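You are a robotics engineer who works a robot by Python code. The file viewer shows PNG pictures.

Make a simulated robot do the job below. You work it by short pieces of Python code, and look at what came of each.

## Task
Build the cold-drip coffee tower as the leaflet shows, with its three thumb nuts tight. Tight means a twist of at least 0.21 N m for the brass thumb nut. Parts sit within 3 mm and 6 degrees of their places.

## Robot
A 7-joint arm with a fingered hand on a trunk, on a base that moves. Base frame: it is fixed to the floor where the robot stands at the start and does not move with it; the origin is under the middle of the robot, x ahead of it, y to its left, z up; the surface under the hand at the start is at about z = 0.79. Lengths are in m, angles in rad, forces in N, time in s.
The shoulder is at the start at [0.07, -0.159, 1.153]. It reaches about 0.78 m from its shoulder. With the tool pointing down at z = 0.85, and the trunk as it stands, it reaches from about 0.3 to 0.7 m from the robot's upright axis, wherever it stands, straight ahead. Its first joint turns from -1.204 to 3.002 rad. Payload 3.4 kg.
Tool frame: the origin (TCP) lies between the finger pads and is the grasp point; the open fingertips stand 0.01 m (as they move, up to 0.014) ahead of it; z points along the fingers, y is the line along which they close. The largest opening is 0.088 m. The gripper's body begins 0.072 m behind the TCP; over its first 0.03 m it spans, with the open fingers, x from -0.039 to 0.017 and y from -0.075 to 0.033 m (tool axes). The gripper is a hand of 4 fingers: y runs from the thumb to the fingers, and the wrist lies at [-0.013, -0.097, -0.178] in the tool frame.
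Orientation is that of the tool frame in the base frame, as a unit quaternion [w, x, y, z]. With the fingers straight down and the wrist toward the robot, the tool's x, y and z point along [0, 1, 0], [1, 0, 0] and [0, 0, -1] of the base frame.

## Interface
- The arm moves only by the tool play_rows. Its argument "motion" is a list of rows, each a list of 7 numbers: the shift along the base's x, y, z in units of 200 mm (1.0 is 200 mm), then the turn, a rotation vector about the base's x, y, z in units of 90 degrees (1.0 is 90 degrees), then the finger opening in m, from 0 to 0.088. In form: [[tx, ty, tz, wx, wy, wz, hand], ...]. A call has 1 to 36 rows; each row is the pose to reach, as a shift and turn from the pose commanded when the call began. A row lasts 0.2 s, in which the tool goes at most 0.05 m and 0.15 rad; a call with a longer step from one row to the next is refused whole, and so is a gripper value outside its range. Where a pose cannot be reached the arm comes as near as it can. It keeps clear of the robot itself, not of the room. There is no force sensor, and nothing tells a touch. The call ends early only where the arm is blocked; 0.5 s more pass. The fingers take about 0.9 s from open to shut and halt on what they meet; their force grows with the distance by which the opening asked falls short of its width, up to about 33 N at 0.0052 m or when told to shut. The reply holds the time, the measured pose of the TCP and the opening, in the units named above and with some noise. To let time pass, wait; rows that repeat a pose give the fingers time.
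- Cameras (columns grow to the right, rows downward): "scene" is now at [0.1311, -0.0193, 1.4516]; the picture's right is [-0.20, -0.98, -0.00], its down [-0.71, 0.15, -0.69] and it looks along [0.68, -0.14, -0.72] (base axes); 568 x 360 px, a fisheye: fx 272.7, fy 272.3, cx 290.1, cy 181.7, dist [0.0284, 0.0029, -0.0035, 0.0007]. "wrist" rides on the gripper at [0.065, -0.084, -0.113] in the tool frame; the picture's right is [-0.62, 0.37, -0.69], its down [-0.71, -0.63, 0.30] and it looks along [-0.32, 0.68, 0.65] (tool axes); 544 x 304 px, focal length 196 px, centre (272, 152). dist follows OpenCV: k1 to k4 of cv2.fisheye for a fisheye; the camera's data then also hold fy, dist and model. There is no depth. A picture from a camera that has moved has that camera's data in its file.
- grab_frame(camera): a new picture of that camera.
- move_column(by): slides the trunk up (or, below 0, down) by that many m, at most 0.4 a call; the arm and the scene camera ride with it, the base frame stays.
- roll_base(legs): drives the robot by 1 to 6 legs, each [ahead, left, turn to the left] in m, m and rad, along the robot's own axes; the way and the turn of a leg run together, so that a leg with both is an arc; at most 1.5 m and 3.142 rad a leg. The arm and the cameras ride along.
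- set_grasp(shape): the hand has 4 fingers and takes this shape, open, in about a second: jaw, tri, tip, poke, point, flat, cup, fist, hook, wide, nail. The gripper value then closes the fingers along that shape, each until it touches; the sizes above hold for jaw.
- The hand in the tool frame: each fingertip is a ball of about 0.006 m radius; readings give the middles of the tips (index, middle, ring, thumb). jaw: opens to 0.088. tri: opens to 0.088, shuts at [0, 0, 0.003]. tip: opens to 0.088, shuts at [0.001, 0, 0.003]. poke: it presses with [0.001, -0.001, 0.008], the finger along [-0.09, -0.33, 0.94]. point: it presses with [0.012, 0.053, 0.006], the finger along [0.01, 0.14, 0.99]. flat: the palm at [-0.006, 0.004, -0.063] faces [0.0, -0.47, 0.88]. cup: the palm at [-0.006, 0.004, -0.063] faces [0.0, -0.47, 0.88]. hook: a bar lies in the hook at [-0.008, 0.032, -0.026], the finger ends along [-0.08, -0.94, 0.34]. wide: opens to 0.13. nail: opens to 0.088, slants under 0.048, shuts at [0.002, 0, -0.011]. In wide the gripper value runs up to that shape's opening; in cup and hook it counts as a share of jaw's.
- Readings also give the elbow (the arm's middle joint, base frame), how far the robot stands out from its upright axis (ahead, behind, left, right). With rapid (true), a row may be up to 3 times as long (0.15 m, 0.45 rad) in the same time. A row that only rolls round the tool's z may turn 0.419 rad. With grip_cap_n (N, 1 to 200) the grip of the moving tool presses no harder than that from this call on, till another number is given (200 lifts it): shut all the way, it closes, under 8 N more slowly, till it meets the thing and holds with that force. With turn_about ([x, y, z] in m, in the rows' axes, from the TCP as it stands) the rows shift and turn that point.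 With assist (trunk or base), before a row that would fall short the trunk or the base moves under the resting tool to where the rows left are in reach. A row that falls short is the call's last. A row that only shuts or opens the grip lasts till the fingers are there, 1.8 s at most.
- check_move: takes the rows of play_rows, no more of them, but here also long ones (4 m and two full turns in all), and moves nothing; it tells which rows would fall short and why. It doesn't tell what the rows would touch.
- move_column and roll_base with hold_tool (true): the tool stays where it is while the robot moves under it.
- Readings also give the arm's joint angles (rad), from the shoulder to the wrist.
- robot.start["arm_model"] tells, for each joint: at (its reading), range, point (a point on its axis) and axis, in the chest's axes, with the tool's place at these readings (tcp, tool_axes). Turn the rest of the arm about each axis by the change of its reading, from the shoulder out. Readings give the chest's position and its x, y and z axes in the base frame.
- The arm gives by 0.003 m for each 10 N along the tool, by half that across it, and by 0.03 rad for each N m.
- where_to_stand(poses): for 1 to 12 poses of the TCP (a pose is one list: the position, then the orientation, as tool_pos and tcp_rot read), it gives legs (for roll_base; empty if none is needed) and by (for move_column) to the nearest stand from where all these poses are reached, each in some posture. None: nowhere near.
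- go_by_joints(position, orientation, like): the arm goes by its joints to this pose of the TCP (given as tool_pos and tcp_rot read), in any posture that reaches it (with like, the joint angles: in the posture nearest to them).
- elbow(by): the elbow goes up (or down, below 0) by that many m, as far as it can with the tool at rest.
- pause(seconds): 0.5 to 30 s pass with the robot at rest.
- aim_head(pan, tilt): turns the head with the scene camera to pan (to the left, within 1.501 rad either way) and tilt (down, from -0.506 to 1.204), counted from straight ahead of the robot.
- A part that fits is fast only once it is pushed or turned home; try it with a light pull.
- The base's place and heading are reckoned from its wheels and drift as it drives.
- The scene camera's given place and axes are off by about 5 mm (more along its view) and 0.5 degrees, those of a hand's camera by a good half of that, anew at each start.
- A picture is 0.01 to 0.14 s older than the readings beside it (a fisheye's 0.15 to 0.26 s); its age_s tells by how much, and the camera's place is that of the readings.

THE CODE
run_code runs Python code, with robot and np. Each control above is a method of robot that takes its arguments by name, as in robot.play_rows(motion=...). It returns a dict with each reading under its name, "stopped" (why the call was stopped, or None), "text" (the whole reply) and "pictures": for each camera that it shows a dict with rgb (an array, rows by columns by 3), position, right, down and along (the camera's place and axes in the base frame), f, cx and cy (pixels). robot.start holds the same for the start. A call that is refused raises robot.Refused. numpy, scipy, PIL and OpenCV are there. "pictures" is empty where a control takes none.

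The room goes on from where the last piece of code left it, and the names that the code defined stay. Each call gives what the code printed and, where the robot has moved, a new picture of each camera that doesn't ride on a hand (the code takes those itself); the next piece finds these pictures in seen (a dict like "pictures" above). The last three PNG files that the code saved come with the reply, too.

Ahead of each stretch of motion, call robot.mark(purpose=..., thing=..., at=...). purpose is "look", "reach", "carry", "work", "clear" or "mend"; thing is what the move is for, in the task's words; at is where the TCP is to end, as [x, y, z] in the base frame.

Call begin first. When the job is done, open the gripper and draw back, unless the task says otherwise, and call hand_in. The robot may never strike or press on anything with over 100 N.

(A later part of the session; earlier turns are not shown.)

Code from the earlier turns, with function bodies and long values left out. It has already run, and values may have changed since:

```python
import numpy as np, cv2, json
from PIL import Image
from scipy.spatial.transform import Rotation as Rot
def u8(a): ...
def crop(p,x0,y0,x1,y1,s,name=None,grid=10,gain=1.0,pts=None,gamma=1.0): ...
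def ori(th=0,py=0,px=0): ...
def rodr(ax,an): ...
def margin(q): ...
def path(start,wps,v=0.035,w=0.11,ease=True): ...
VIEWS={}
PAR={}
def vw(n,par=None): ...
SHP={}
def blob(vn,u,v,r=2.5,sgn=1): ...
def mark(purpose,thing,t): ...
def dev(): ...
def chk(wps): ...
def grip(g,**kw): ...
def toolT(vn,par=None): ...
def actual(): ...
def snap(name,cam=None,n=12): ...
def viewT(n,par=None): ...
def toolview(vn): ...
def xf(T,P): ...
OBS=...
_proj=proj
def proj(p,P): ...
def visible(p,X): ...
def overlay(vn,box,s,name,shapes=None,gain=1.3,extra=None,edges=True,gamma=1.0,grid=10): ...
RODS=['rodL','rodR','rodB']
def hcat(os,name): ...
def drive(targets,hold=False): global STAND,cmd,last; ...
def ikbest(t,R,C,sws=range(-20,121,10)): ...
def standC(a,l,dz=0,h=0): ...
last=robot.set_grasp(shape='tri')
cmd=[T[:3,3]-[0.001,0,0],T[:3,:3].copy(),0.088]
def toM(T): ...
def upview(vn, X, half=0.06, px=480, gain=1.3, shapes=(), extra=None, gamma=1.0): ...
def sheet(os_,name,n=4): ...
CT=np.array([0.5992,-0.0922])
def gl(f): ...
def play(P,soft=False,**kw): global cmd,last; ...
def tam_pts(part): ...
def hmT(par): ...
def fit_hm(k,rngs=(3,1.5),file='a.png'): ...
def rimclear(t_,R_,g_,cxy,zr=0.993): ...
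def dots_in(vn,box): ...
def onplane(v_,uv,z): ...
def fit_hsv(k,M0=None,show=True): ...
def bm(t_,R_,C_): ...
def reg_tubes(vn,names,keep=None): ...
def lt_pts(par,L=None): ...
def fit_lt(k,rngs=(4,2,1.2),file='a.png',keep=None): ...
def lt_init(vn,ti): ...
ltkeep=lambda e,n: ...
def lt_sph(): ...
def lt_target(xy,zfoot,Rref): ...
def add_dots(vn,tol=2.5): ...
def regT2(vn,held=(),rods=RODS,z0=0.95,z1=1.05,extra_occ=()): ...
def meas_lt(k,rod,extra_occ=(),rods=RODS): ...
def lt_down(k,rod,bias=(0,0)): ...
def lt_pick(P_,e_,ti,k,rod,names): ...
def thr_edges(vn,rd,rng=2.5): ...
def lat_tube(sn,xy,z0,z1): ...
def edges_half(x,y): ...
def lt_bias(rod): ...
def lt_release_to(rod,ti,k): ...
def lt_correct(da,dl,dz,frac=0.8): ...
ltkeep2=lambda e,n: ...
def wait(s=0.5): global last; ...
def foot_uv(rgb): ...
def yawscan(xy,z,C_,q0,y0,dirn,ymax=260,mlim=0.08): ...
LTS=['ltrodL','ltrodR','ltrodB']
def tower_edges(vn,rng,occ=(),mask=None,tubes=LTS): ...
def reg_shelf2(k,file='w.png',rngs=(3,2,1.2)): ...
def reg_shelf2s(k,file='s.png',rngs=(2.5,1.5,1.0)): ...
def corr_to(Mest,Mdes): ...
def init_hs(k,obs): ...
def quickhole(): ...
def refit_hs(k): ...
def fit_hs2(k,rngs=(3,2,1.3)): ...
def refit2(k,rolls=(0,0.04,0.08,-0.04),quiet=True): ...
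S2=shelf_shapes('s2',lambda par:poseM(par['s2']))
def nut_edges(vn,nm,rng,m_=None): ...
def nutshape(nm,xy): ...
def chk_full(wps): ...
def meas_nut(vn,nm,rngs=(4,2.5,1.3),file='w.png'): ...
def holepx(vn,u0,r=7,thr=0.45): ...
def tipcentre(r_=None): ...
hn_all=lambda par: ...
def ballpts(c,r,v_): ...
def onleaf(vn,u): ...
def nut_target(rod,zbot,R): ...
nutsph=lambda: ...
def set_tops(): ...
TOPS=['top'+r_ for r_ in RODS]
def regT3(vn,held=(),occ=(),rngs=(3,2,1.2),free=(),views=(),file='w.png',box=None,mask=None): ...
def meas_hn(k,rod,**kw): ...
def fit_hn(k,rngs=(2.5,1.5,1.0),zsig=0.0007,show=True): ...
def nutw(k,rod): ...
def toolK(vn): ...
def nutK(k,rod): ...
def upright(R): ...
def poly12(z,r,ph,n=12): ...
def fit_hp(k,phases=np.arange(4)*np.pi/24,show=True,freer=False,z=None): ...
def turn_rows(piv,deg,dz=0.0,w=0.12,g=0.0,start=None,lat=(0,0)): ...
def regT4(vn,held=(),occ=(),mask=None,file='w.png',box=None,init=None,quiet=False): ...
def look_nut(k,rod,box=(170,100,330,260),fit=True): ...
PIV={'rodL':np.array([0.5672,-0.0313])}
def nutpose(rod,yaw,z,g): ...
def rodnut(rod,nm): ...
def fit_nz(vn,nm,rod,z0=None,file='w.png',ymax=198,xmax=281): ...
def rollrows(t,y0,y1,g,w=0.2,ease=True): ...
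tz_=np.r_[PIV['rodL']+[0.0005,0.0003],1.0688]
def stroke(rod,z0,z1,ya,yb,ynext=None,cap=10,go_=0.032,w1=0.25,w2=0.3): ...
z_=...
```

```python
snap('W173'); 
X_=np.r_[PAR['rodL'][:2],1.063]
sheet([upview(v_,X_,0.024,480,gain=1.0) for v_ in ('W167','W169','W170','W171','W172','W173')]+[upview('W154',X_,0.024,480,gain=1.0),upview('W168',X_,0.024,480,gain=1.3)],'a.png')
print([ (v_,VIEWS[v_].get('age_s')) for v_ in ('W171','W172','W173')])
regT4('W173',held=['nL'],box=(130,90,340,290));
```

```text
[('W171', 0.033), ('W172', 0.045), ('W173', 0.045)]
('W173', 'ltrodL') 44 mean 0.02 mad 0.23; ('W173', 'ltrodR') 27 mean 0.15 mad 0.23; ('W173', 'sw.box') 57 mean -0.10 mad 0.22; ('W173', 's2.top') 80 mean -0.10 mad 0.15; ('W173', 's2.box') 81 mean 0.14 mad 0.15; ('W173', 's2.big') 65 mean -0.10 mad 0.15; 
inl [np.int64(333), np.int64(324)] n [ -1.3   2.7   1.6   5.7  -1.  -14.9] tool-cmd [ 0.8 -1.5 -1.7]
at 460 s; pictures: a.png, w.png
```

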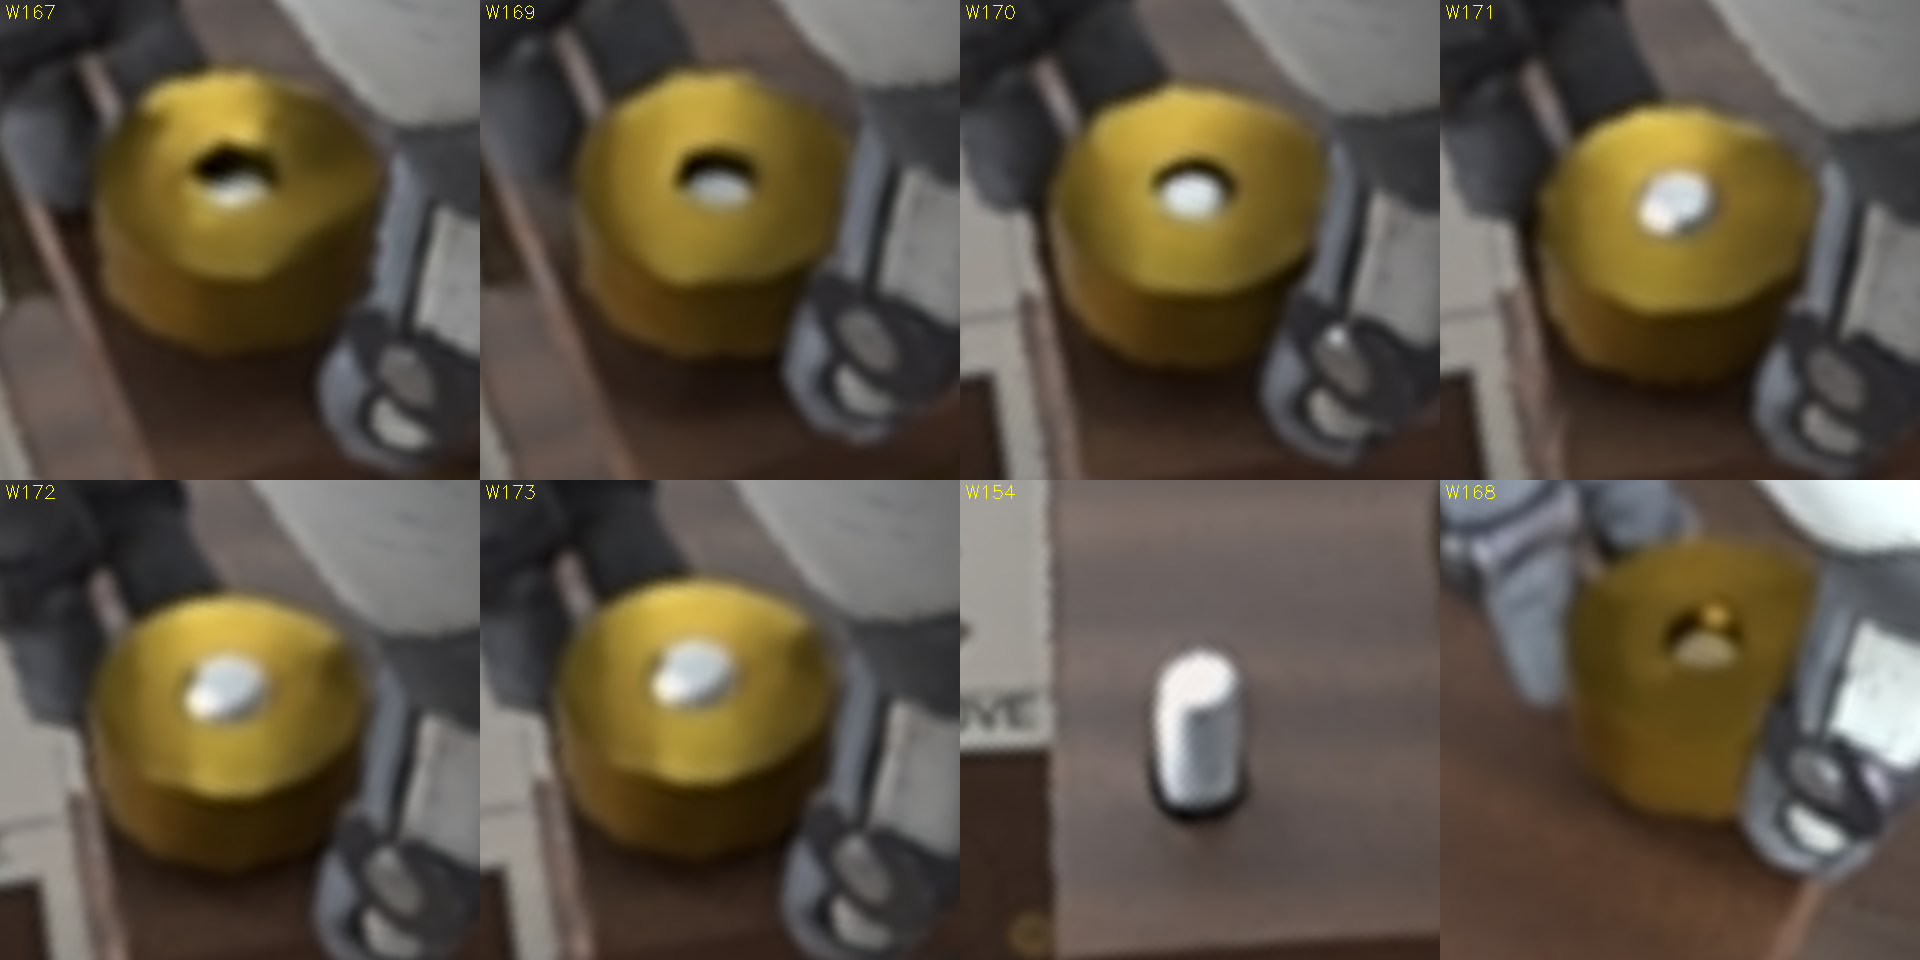

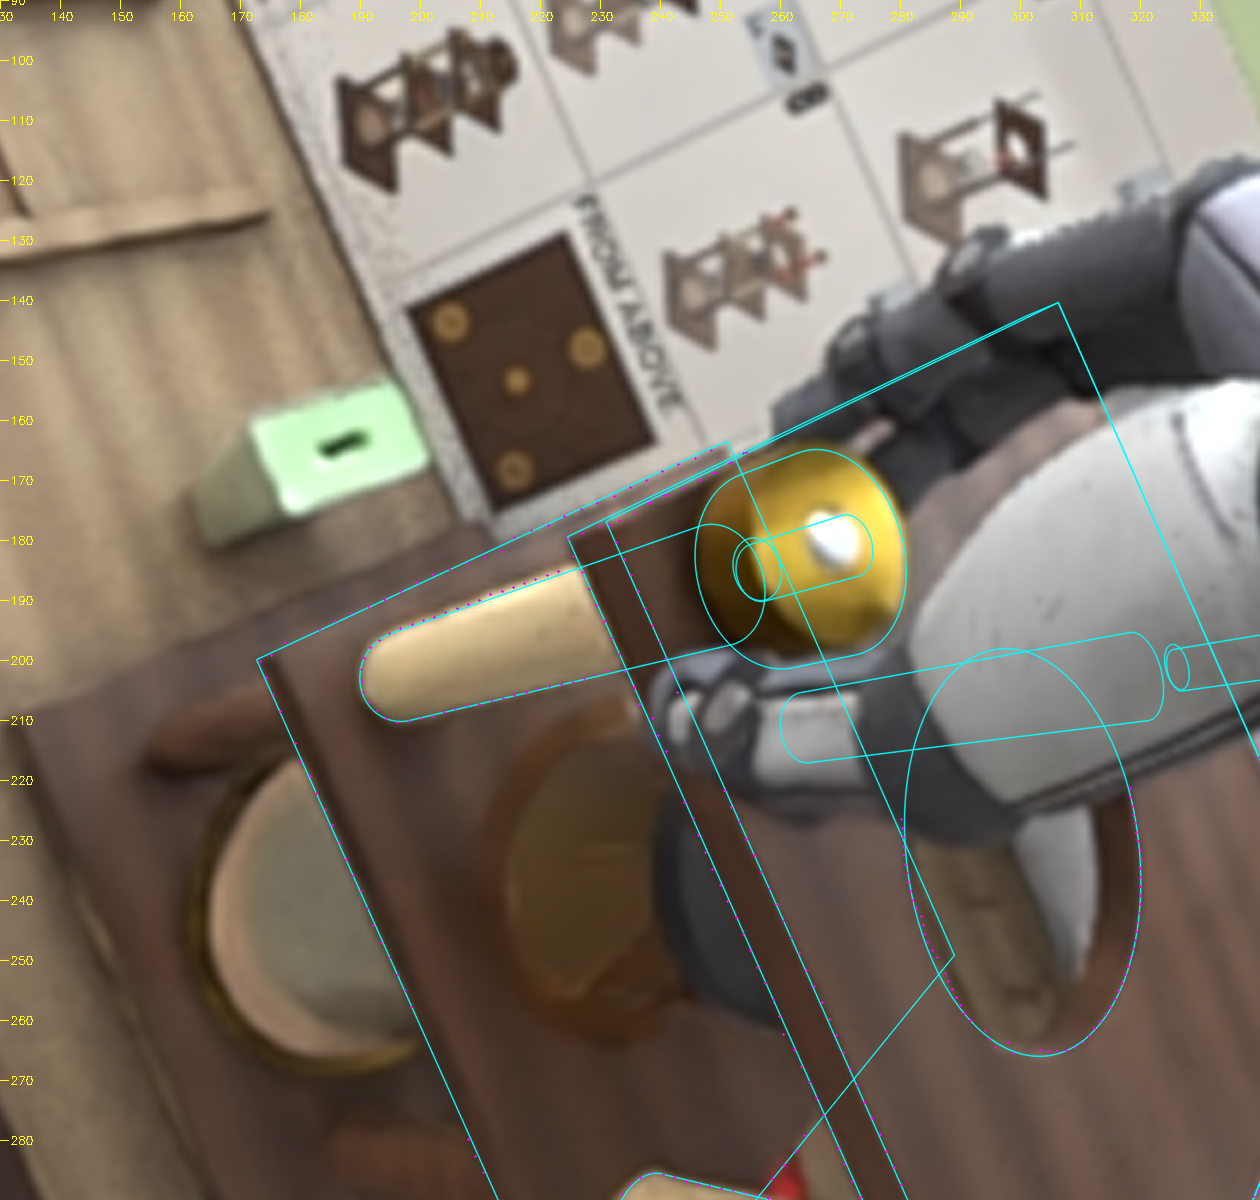

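```python
grip(0.0,grip_cap_n=10); T_=dev(); print([last['fingertips'][i] for i in (0,1,3)],tipcentre()); snap('W174'); toolview('W174')
PAR['n_W174'][:]=PAR['n_W171']; regT4('W174',held=['nL'],quiet=True,file=None); o2=fit_nz('W174','nL','rodL',ymax=194)
hcat([crop(vw(v_),230,150,300,215,12,gain=1.3,grid=5) for v_ in ('W156','W174')],'a.png')
print(tipcentre(VIEWS['W156']['r']),[VIEWS['W156']['r']['fingertips'][i] for i in (0,1,3)]); par_=dict(PAR); par_['n_W156']=np.zeros(6); par_['n_W174']=np.zeros(6); print(toolT('W156',par_)[:3,3],toolT('W174',par_)[:3,3],toolT('W174')[:3,3])
```

```text
t 461.6 pos [ 0.569  -0.0306  1.0647] err mm [1.3 0.4 2.5] mrad [ 5. -4.  1.] open 0.0244 stopped None
  actual [ 0.5689 -0.0314  1.0637] dev mm [ 1.2 -0.4  1.5] mrad [ 5.  -2.6 -0.8]
[[0.0077, 0.0176, 0.0034], [-0.0068, 0.0173, 0.0019], [-0.0004, -0.0154, 0.0024]] (array([0.00077367, 0.00180601]), np.float64(0.017245991689117397))
inl [np.int64(335), np.int64(332)] n [ -1.4   3.    1.6   6.3  -1.9 -13.8] tool-cmd [ 1.1 -1.8 -1.3]
nut bottom z 1.0550  gap to shelf 3.7 mm
(array([-0.00087907, -0.00261216]), np.float64(0.017089265338280885)) [[0.0071, 0.0125, 0.0044], [-0.0076, 0.0131, 0.0035], [-0.0011, -0.0197, 0.0025]]
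[0.55272442 0.05542244 0.80176619] [ 0.56888862 -0.03141633  1.06369426] [ 0.56881574 -0.03281164  1.06091388]
at 462 s; pictures: scene, w.png, a.png
```

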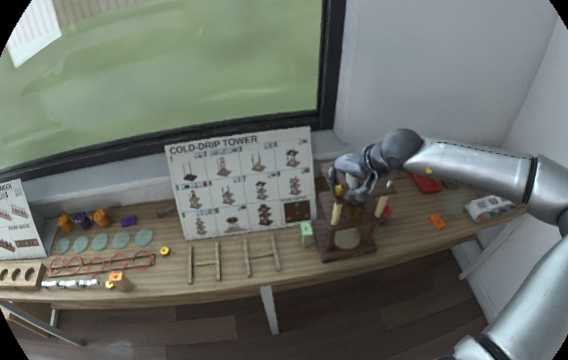

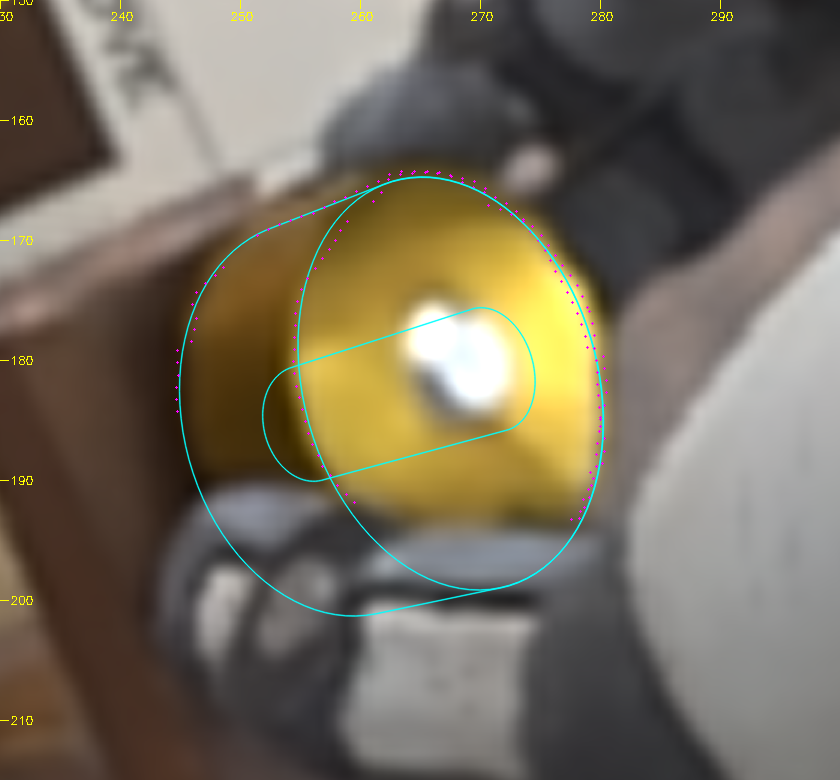

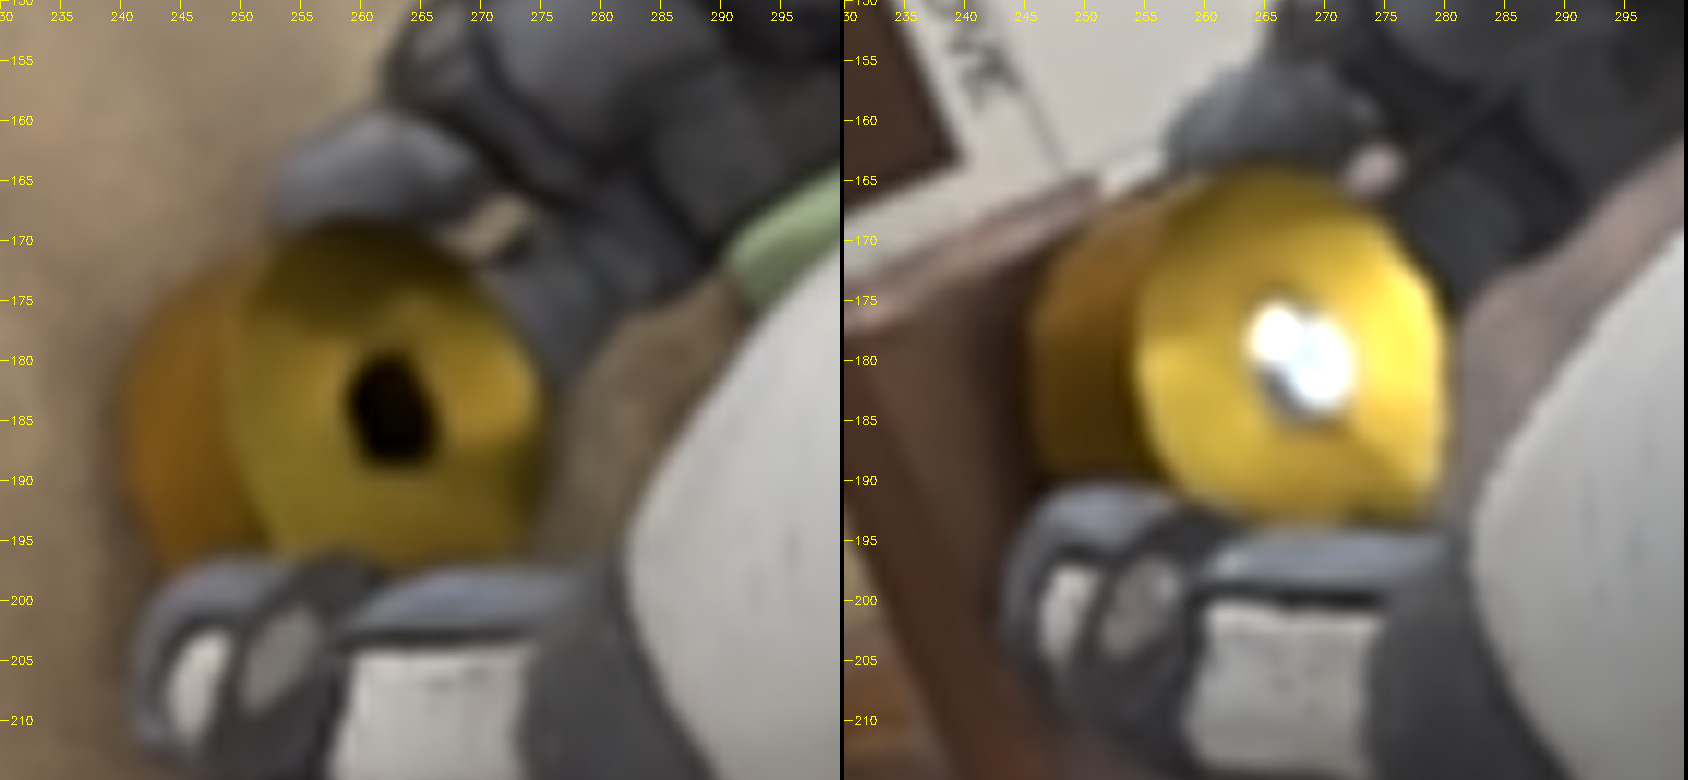

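```python
def devs(n=1):
    T=actual(); return (Rot.from_matrix(T[:3,:3]@cmd[1].T).as_rotvec()*1000).round(1)
t0_=cmd[0].copy()
play([(t0_,ori(24),0.0)]*2+rollrows(t0_,24,-21,0.0,0.1,ease=False),grip_cap_n=22); dev(); print([last['fingertips'][i] for i in (0,1,3)],tipcentre(),last['joint angles'])
snap('W175'); toolview('W175'); PAR['n_W175'][:]=PAR['n_W171']
crop(vw('W175'),220,140,310,225,10,name='a.png',gain=1.3,grid=5);
```

```text
t 464.2 pos [ 0.5688 -0.0281  1.0649] err mm [1.1 2.9 2.7] mrad [  4. -10.  19.] open 0.0172 stopped None
  actual [ 0.5685 -0.0288  1.0645] dev mm [0.8 2.2 2.3] mrad [  3.7 -10.   19.8]
[[0.0078, 0.0136, 0.0028], [-0.0071, 0.0171, 0.0026], [-0.009, -0.0147, 0.0008]] (array([-0.00304408,  0.0009009 ]), np.float64(0.016699136638299725)) [2.66, 0.7, 0.344, 2.094, 1.344, 0.803, -1.562]
at 464 s; pictures: scene, a.png
```

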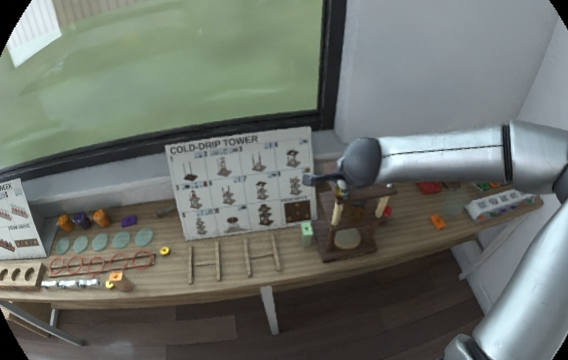

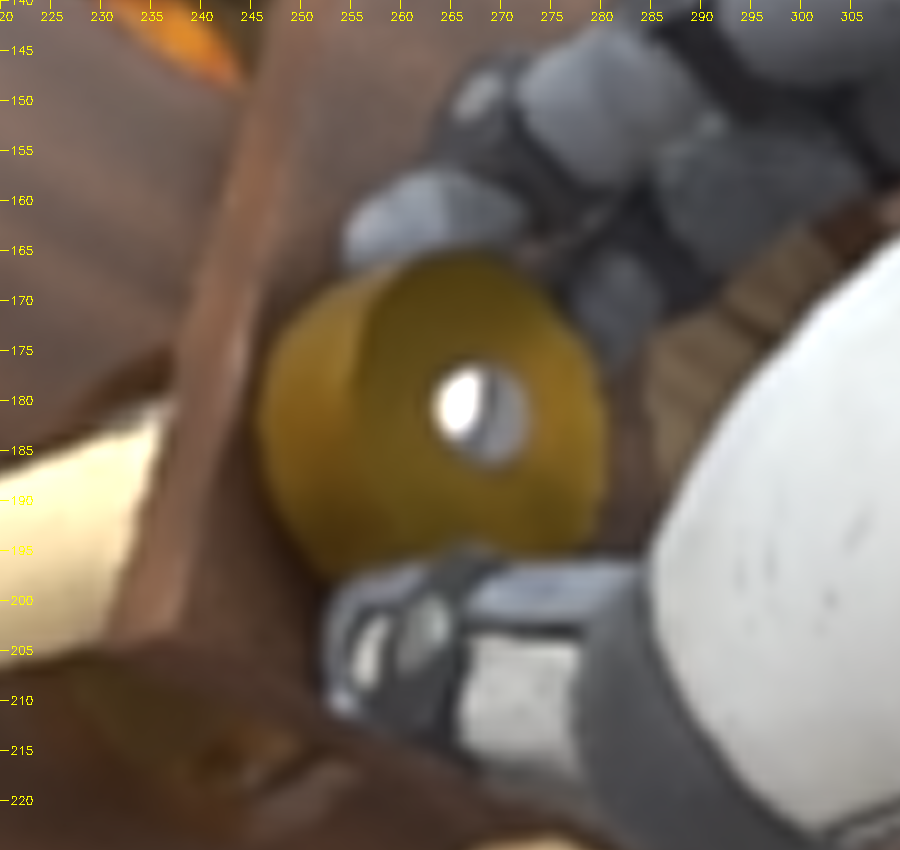

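```python
grip(0.036); dev(); print([last['fingertips'][i] for i in (0,1,3)]); snap('W176')
t_=cmd[0]+[0,0.003,0.035]; mark('clear','first brass thumb nut',t_)
play(path(cmd,[(t_,ori(-15),0.04)],0.02,0.1)); dev(); snap('W177'); snap('S177')
OBS['nutL']=(0.5695,-0.032,0.014,1.068)
regT4('W177',held=['nL'],quiet=True,file=None); o2=fit_nz('W177','nL','rodL',ymax=260,file=None)
hcat([upview(v_,np.r_[PAR['rodL'][:2],1.060],0.03,640,gain=1.5,gamma=0.8) for v_ in ('W176','W177')],'a.png')
```

```text
t 465.9 pos [ 0.5669 -0.0325  1.0632] err mm [-0.8 -1.5  1. ] mrad [-0. -8.  3.] open 0.0376 stopped None
  actual [ 0.5673 -0.0328  1.0629] dev mm [-0.4 -1.8  0.7] mrad [ 0.6 -8.4  3.5]
[[0.0073, 0.025, 0.0031], [-0.0075, 0.0243, 0.0026], [0.0002, -0.0241, 0.0019]]
t 466.9 pos [ 0.5678 -0.0287  1.0965] err mm [ 0.1 -0.7 -0.7] mrad [ 3.  0. -5.] open 0.0403 stopped None
  actual [ 0.5673 -0.029   1.0959] dev mm [-0.4 -1.  -1.3] mrad [ 3.9 -0.3 -3.8]
inl [np.int64(236), np.int64(196)] n [ -1.9   3.    1.3  13.8  -0.4 -20. ] tool-cmd [-0.5 -1.3 -3.7]
nut bottom z 1.0544  gap to shelf 3.1 mm
at 467 s; pictures: scene, a.png
```

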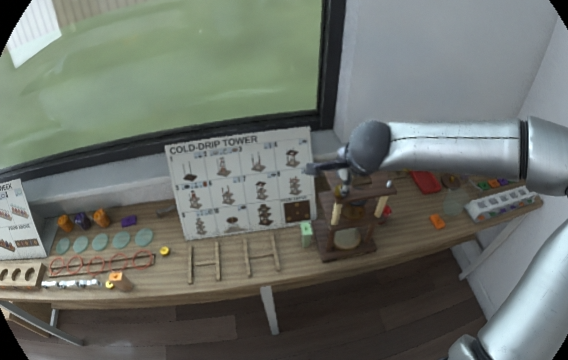

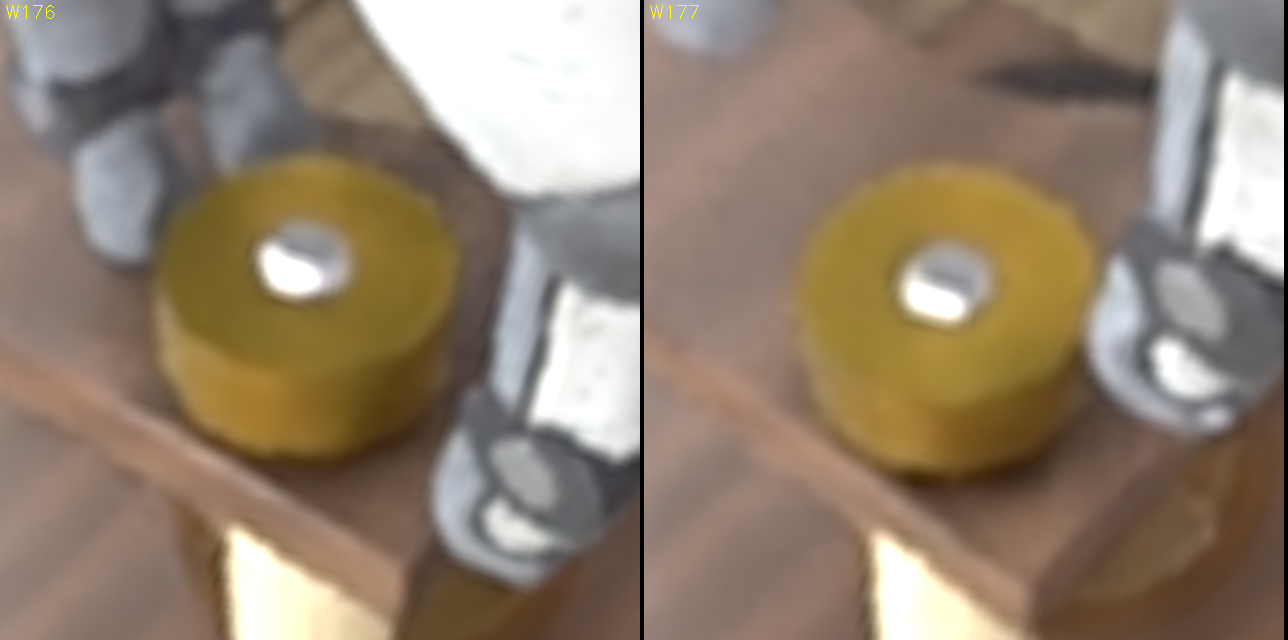

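```python
overlay('W177',(110,20,340,290),5,'w.png',shapes=LTS+TOPS+['sw.box']+S2+['nL','nL.t'],gain=1.3);
hcat([crop(vw(v_),280,190,400,280,8,gain=1.4) for v_ in ('S154','S177')],'a.png')
def shift_between(a,b,box):
    x0,y0,x1,y1=box; A=VIEWS[a]['rgb'][y0:y1,x0:x1].mean(2).astype(np.float32); B=VIEWS[b]['rgb'][y0:y1,x0:x1].mean(2).astype(np.float32)
    W_=np.eye(2,3,dtype=np.float32); cc,W_=cv2.findTransformECC(A,B,W_,cv2.MOTION_TRANSLATION,(3,100,1e-5),None,1); return W_[:,2].round(2),round(cc,3)
for nm,box in (('leaflet',(175,135,260,230)),('rests',(180,240,285,285)),('handles',(50,205,140,280)),('green',(295,220,316,250)),('towerfoot',(318,232,380,265)),('tubeR',(372,200,392,222)),('orangeblk',(425,208,450,232))): print(nm,shift_between('S154','S177',box),shift_between('S154','S167',box))
print(last['robot x, y, heading'],last['chest axes'],last['chest position'],VIEWS['S154']['r']['chest position'])
```

```text
leaflet (array([ 0.07, -0.08], dtype=float32), 0.997) (array([0.05, 0.25], dtype=float32), 0.991)
rests (array([ 0.1 , -0.02], dtype=float32), 0.991) (array([0.05, 0.16], dtype=float32), 0.976)
handles (array([ 0.13, -0.03], dtype=float32), 0.994) (array([0.16, 0.14], dtype=float32), 0.988)
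green (array([-0.07, -0.08], dtype=float32), 0.994) (array([-0.03,  0.26], dtype=float32), 0.987)
towerfoot (array([-0.5 , -0.34], dtype=float32), 0.941) (array([-0.17,  0.12], dtype=float32), 0.982)
tubeR (array([-0.26,  0.31], dtype=float32), 0.988) (array([-0.02,  0.38], dtype=float32), 0.981)
orangeblk (array([0.05, 0.11], dtype=float32), 0.916) (array([-0.11,  0.26], dtype=float32), 0.672)
[0.1313, 0.1467, -0.326] [[0.9467, -0.3221, -0.0004], [0.3221, 0.9467, 0.0014], [-0.0001, -0.0014, 1.0]] [0.1288, 0.1411, 1.2058] [0.1291, 0.1423, 1.2063]
at 467 s; pictures: w.png, a.png
```

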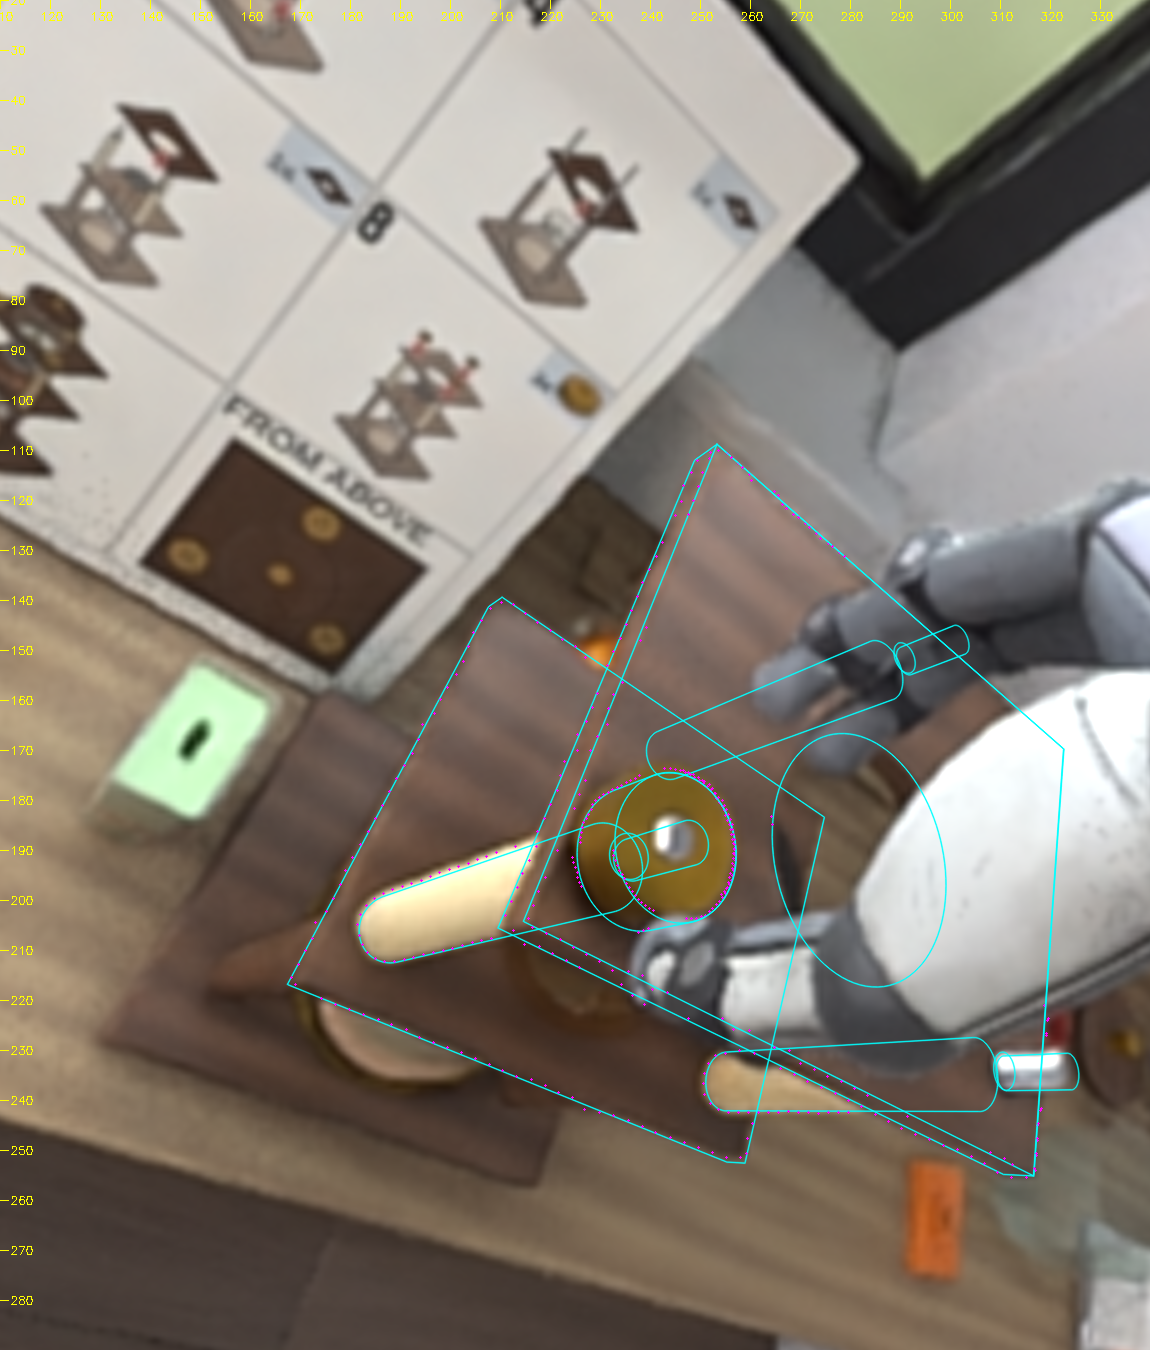

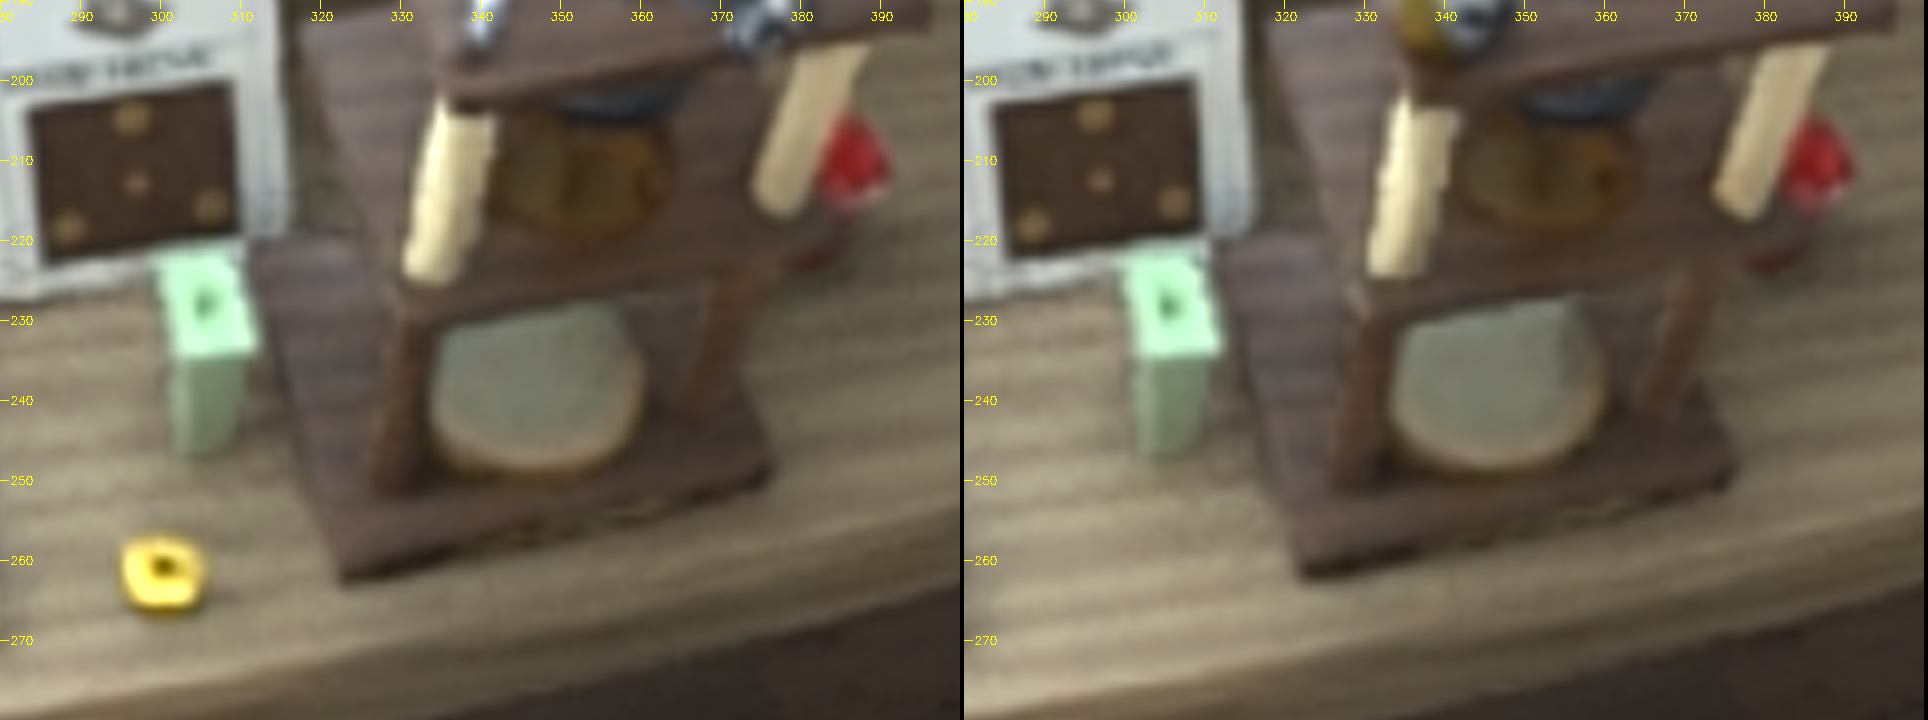

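```python
def tw_from(vn,nref):
    par=dict(PAR); par['n_'+vn]=np.array(nref,float); Tt=viewT(vn,par); Tr=viewT(vn); Tw=Tt@np.linalg.inv(Tr)
    print(vn,'rodL',((xf(Tw,np.r_[PAR['rodL'][:2],1.05])-np.r_[PAR['rodL'][:2],1.05])*1000).round(1),'CT',((xf(Tw,np.r_[CT,1.0])-np.r_[CT,1.0])*1000).round(1),'deg',np.degrees(toM(Tw)[3:]).round(2)); return Tw
print(PAR['n_W154'])
for v_ in ('W167','W169','W171','W172','W174'): tw_from(v_,PAR['n_W170'])
tw_from('W177',PAR['n_W154']); tw_from('W177',PAR['n_W158']);
print([k for k in SHP if 'board' in k or 'base' in k], PAR.get('board'))
```

```text
[ 0.00050438  0.00036599  0.00371912  0.00388534 -0.00044508 -0.00666447]
W167 rodL [-0.8 -0.2  0. ] CT [-0.9 -0.3  0. ] deg [-0.06  0.13 -0.04]
W169 rodL [-0.2 -0.2 -0.5] CT [-0.3 -0.3 -0.4] deg [-0.12  0.08 -0.08]
W171 rodL [1.4 0.5 0.1] CT [1.5 0.4 0.3] deg [-0.14  0.05  0.05]
W172 rodL [2.1 0.9 0.7] CT [1.6 0.8 0.5] deg [ 0.13  0.16 -0.37]
W174 rodL [2.4 1.  1.1] CT [1.8 0.8 1. ] deg [ 0.02  0.15 -0.38]
W177 rodL [ 2.5 -1.7  0.3] CT [ 1.6 -1.9 -0. ] deg [ 0.33  0.02 -0.89]
W177 rodL [ 1.5 -1.3 -0.5] CT [ 0.5 -1.3 -1.1] deg [ 0.47  0.14 -0.85]
['board'] [ 0.603  -0.0905  0.      0.809   0.075   0.085 ]
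at 467 s; pictures: none, as the robot has not moved
```

```python
def move_tower(dx,dy,dth):
    global CT
    Q=rodr([0,0,1],np.radians(dth))[:2,:2]; c0=np.array(CT,float); f=lambda p:c0+[dx,dy]+Q@(np.array(p[:2])-c0)
    for k in RODS+LTS+['sw','s2','svA','cA']+['dotA%d'%i for i in range(18)]:
        PAR[k][:2]=f(PAR[k])
        if k in ('sw','s2','svA'): PAR[k][5]+=np.radians(dth)
    CT=c0+[dx,dy]
    for rd in RODS: OBS[rd]=(PAR[rd][0],PAR[rd][1])+tuple(OBS[rd][2:])
print(PAR['cA'],SHP['cupA'][0]); move_tower(0.0013,-0.0006,-1.0); print([PAR[r][:2].round(4) for r in RODS],CT)
def rng_at(rd,C_,y0=-40):
    o_=ikbest(np.r_[PAR[rd][:2],1.064],ori(y0),C_,sws=[65])
    if not o_ or margin(o_[0][1])<0.08: return None
    q0_=o_[0][1]; a_=yawscan(PAR[rd][:2],1.064,C_,q0_,y0,1,ymax=120); b_=yawscan(PAR[rd][:2],1.064,C_,q0_,y0,-1,ymax=200)
    return (a_[-1][0],b_[-1][0]) if a_ and b_ else None
for a_ in (0.07,0.13,0.19):
  for l_ in (0.05,0.18,0.3,0.4):
    for h_ in (0,0.35):
        C_=standC(a_,l_,0.051,h_)
        print(a_,l_,h_,'B',rng_at('rodB',C_),'R',rng_at('rodR',C_),'nut2',[bm([0.662,0.459,0.801],ori(y_),C_) for y_ in (20,45)],'nut3',[bm([0.565,0.62,0.801],ori(y_),C_) for y_ in (30,60)])
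```

```text
[ 0.59794106 -0.09090108  0.91888838 -0.00133827  0.0016028 ] ['cA', 'cupd']
[array([ 0.5719, -0.0321]), array([ 0.5698, -0.1524]), array([ 0.6603, -0.0938])] [ 0.6005 -0.0928]
0.07 0.05 0 B (80, -106) R (26, -130) nut2 [None, None] nut3 [None, None]
0.07 0.05 0.35 B (26, -124) R None nut2 [None, None] nut3 [None, None]
0.07 0.18 0 B (8, -124) R (8, -154) nut2 [None, None] nut3 [None, None]
0.07 0.18 0.35 B None R None nut2 [0.22, 0.3] nut3 [None, None]
0.07 0.3 0 B (-10, -118) R (-34, -154) nut2 [0.2, 0.21] nut3 [None, None]
0.07 0.3 0.35 B None R None nut2 [0.8, 0.81] nut3 [0.34, 0.42]
0.07 0.4 0 B (14, -94) R (-28, -124) nut2 [0.59, 0.61] nut3 [0.23, 0.28]
0.07 0.4 0.35 B None R None nut2 [1.08, 0.84] nut3 [0.73, 0.66]
0.13 0.05 0 B (32, -106) R (26, -238) nut2 [None, None] nut3 [None, None]
0.13 0.05 0.35 B (-16, -238) R None nut2 [None, None] nut3 [None, None]
0.13 0.18 0 B (14, -136) R None nut2 [None, None] nut3 [None, None]
0.13 0.18 0.35 B None R None nut2 [0.42, 0.52] nut3 [None, None]
0.13 0.3 0 B (-4, -148) R None nut2 [0.37, 0.44] nut3 [-0.15, -0.05]
0.13 0.3 0.35 B None R None nut2 [0.87, 0.82] nut3 [0.36, 0.48]
0.13 0.4 0 B (-16, -130) R None nut2 [0.71, 0.72] nut3 [0.27, 0.36]
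0.13 0.4 0.35 B None R None nut2 [0.81, 0.88] nut3 [0.72, 0.84]
0.19 0.05 0 B (32, -118) R None nut2 [None, None] nut3 [None, None]
0.19 0.05 0.35 B None R None nut2 [None, None] nut3 [None, None]
0.19 0.18 0 B (14, -238) R None nut2 [-0.05, 0.06] nut3 [None, None]
0.19 0.18 0.35 B None R None nut2 [0.47, 0.58] nut3 [None, -0.08]
0.19 0.3 0 B None R None nut2 [0.43, 0.52] nut3 [-0.1, 0.02]
0.19 0.3 0.35 B None R None nut2 [0.82, 0.83] nut3 [0.33, 0.47]
0.19 0.4 0 B None R None nut2 [0.77, 0.79] nut3 [0.26, 0.38]
0.19 0.4 0.35 B None R None nut2 [0.6, 0.64] nut3 [0.66, 0.73]
at 467 s; pictures: none, as the robot has not moved
```

```python
print({k:OBS[k] for k in ('oblock','handle','nut2','mold')})
def topview(vn,a0,a1,l0,l1,z,s=3000,gain=1.3):
    aa,ll=np.meshgrid(np.arange(a1,a0,-1/s),np.arange(l1,l0,-1/s),indexing='ij'); v_=vw(vn); X=np.stack([aa,ll,np.full_like(aa,z)],-1).reshape(-1,3)
    uv=_proj(v_,X).reshape(*aa.shape,2).astype(np.float32); uv[~visible(v_,X).reshape(aa.shape)]=-10
    o=u8(np.clip(cv2.remap(v_['rgb'].astype(np.float32),uv[...,0],uv[...,1],cv2.INTER_CUBIC)*gain,0,255)).copy()
    for a in np.arange(np.ceil(a0/0.05)*0.05,a1,0.05): y=int((a1-a)*s); cv2.line(o,(0,y),(10,y),(255,255,0),1); cv2.putText(o,'%.2f'%a,(12,y+4),0,0.45,(255,255,0),1)
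    for l in np.arange(np.ceil(l0/0.05)*0.05,l1,0.05): x=int((l1-l)*s); cv2.line(o,(x,0),(x,10),(255,255,0),1); cv2.putText(o,'%.2f'%l,(x-16,24),0,0.45,(255,255,0),1)
    return o
hcat([topview(v_,0.48,0.78,0.36,0.68,0.80) for v_ in ('S21','W22')],'a.png')
hcat([topview(v_,0.48,0.78,0.36,0.68,0.80) for v_ in ('S177','W21')],'w.png')
```

```text
{'oblock': (0.557, 0.587, 0.03, 0.862), 'handle': (0.805, 0.83, 0.415, 0.5, 0.78, 0.815), 'nut2': (0.662, 0.4586, 0.016, 0.802), 'mold': (0.53, 0.625, -1.0, -0.585, 0.78, 0.86)}
at 467 s; pictures: a.png, w.png
```

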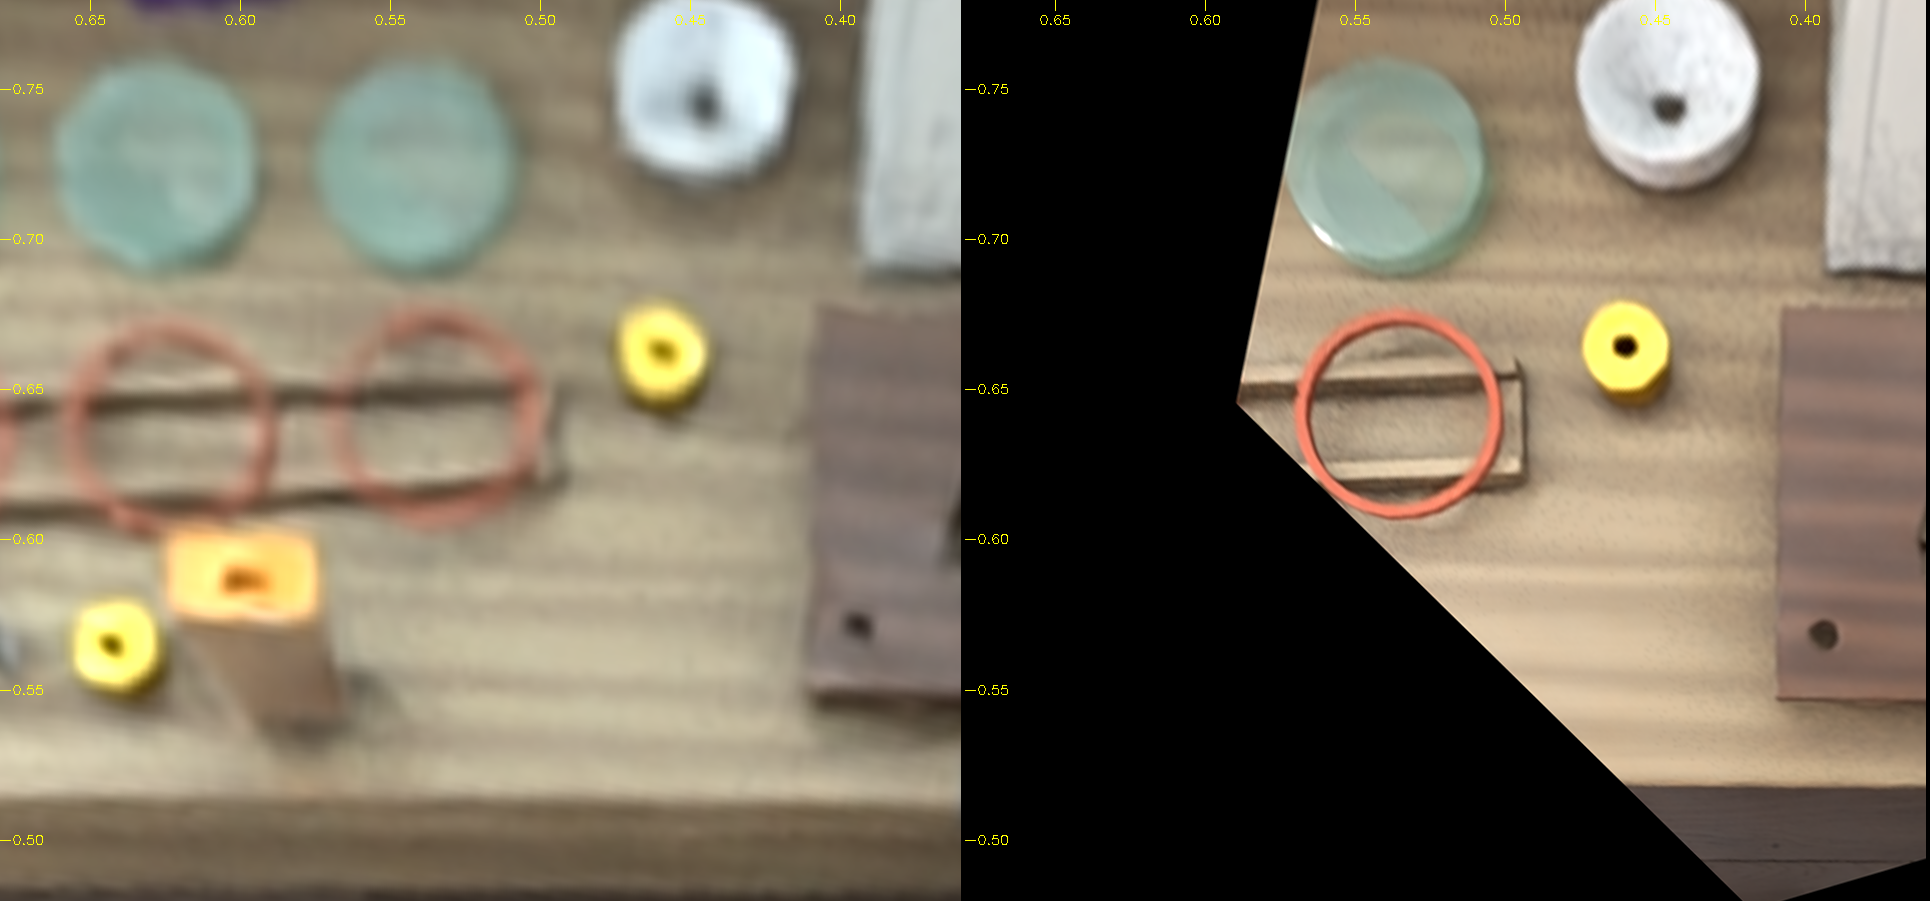

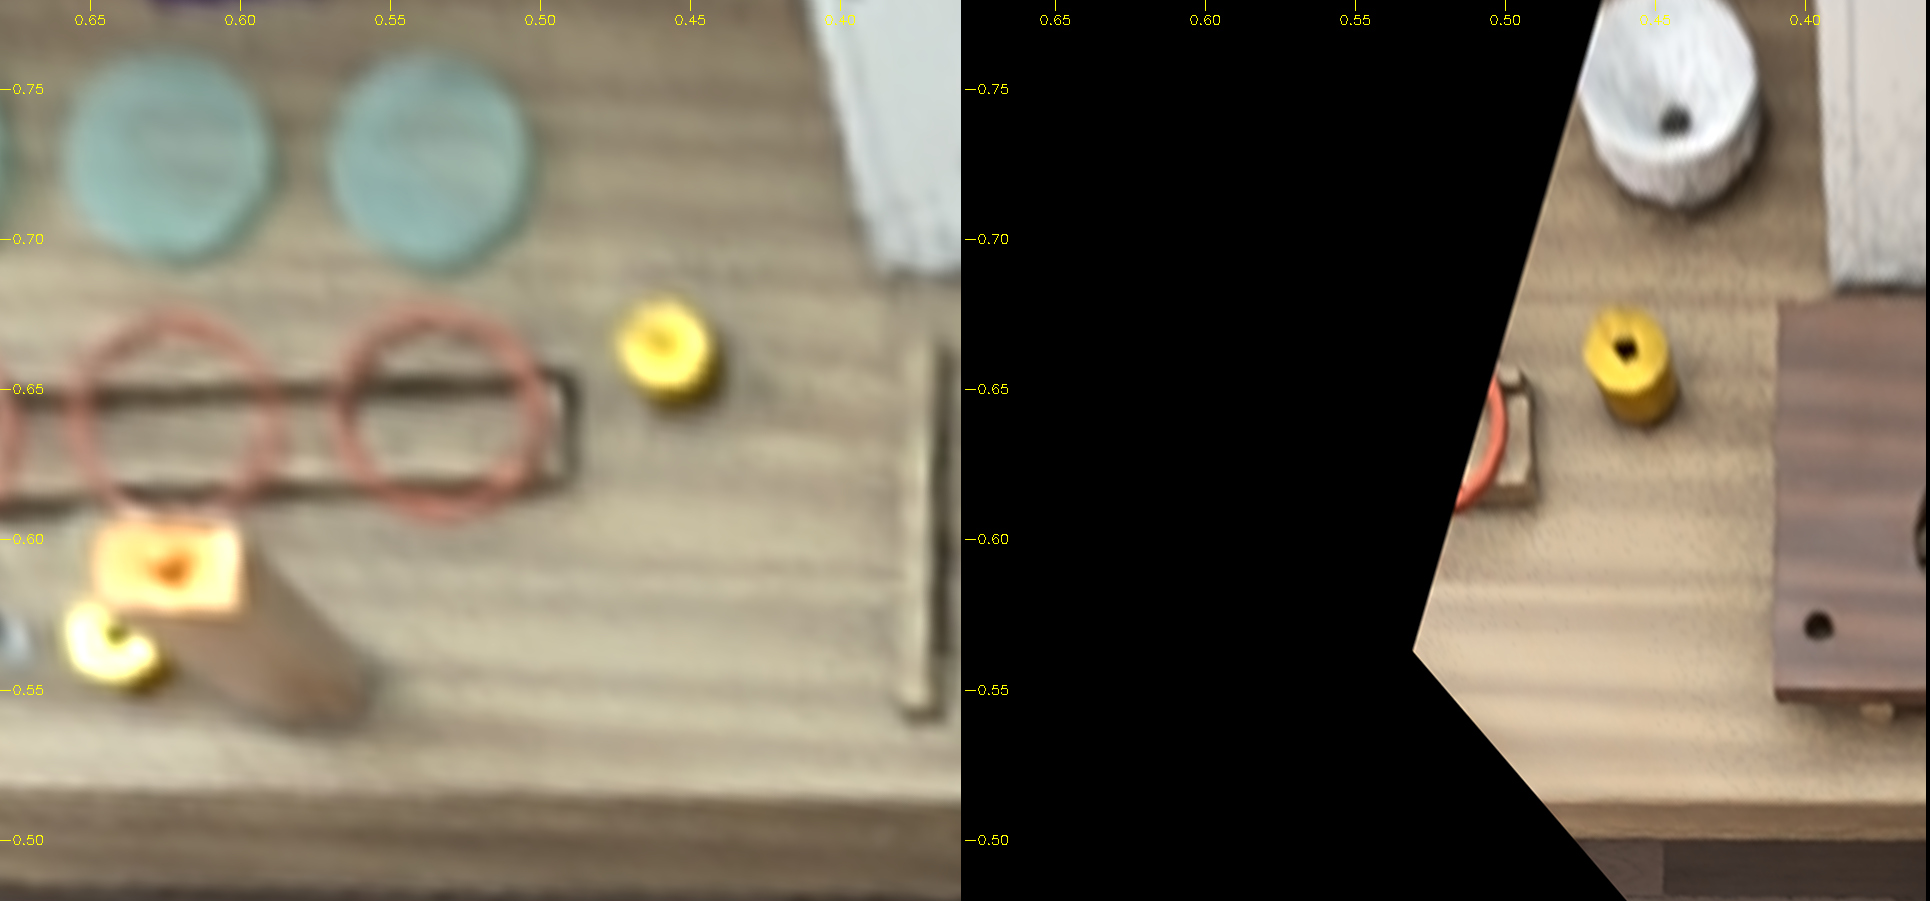

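```python
OBS['ringrack']=(0.605,0.68,0.492,0.95,0.78,0.803); OBS['clips']=(0.53,0.59,0.672,0.85,0.78,0.81); OBS['oblock']=(0.541,0.571,0.561,0.609,0.78,0.862); OBS['glids']=(0.69,0.765,0.505,0.95,0.78,0.805); OBS.pop('nut2',None)
mark('reach','second brass thumb nut',[0.662,0.459,0.801])
drive([(0.115,0.37,0.0)]); snap('S178')
u=proj(vw('S178'),np.array([0.662,0.459,0.803])); print(u, blob('S178',*u,1.8,-1))
Image.fromarray(topview('S178',0.48,0.78,0.3,0.75,0.803)).save('a.png')
```

```text
t 468.6 stopped None base (array([0.11312902, 0.36926256]), np.float64(0.0009391865367492074)) tool [0.6131 0.1643 1.096 ]
[225.07049448 254.12046676] [226.79052587 253.18985663]
at 469 s; pictures: scene, a.png
```

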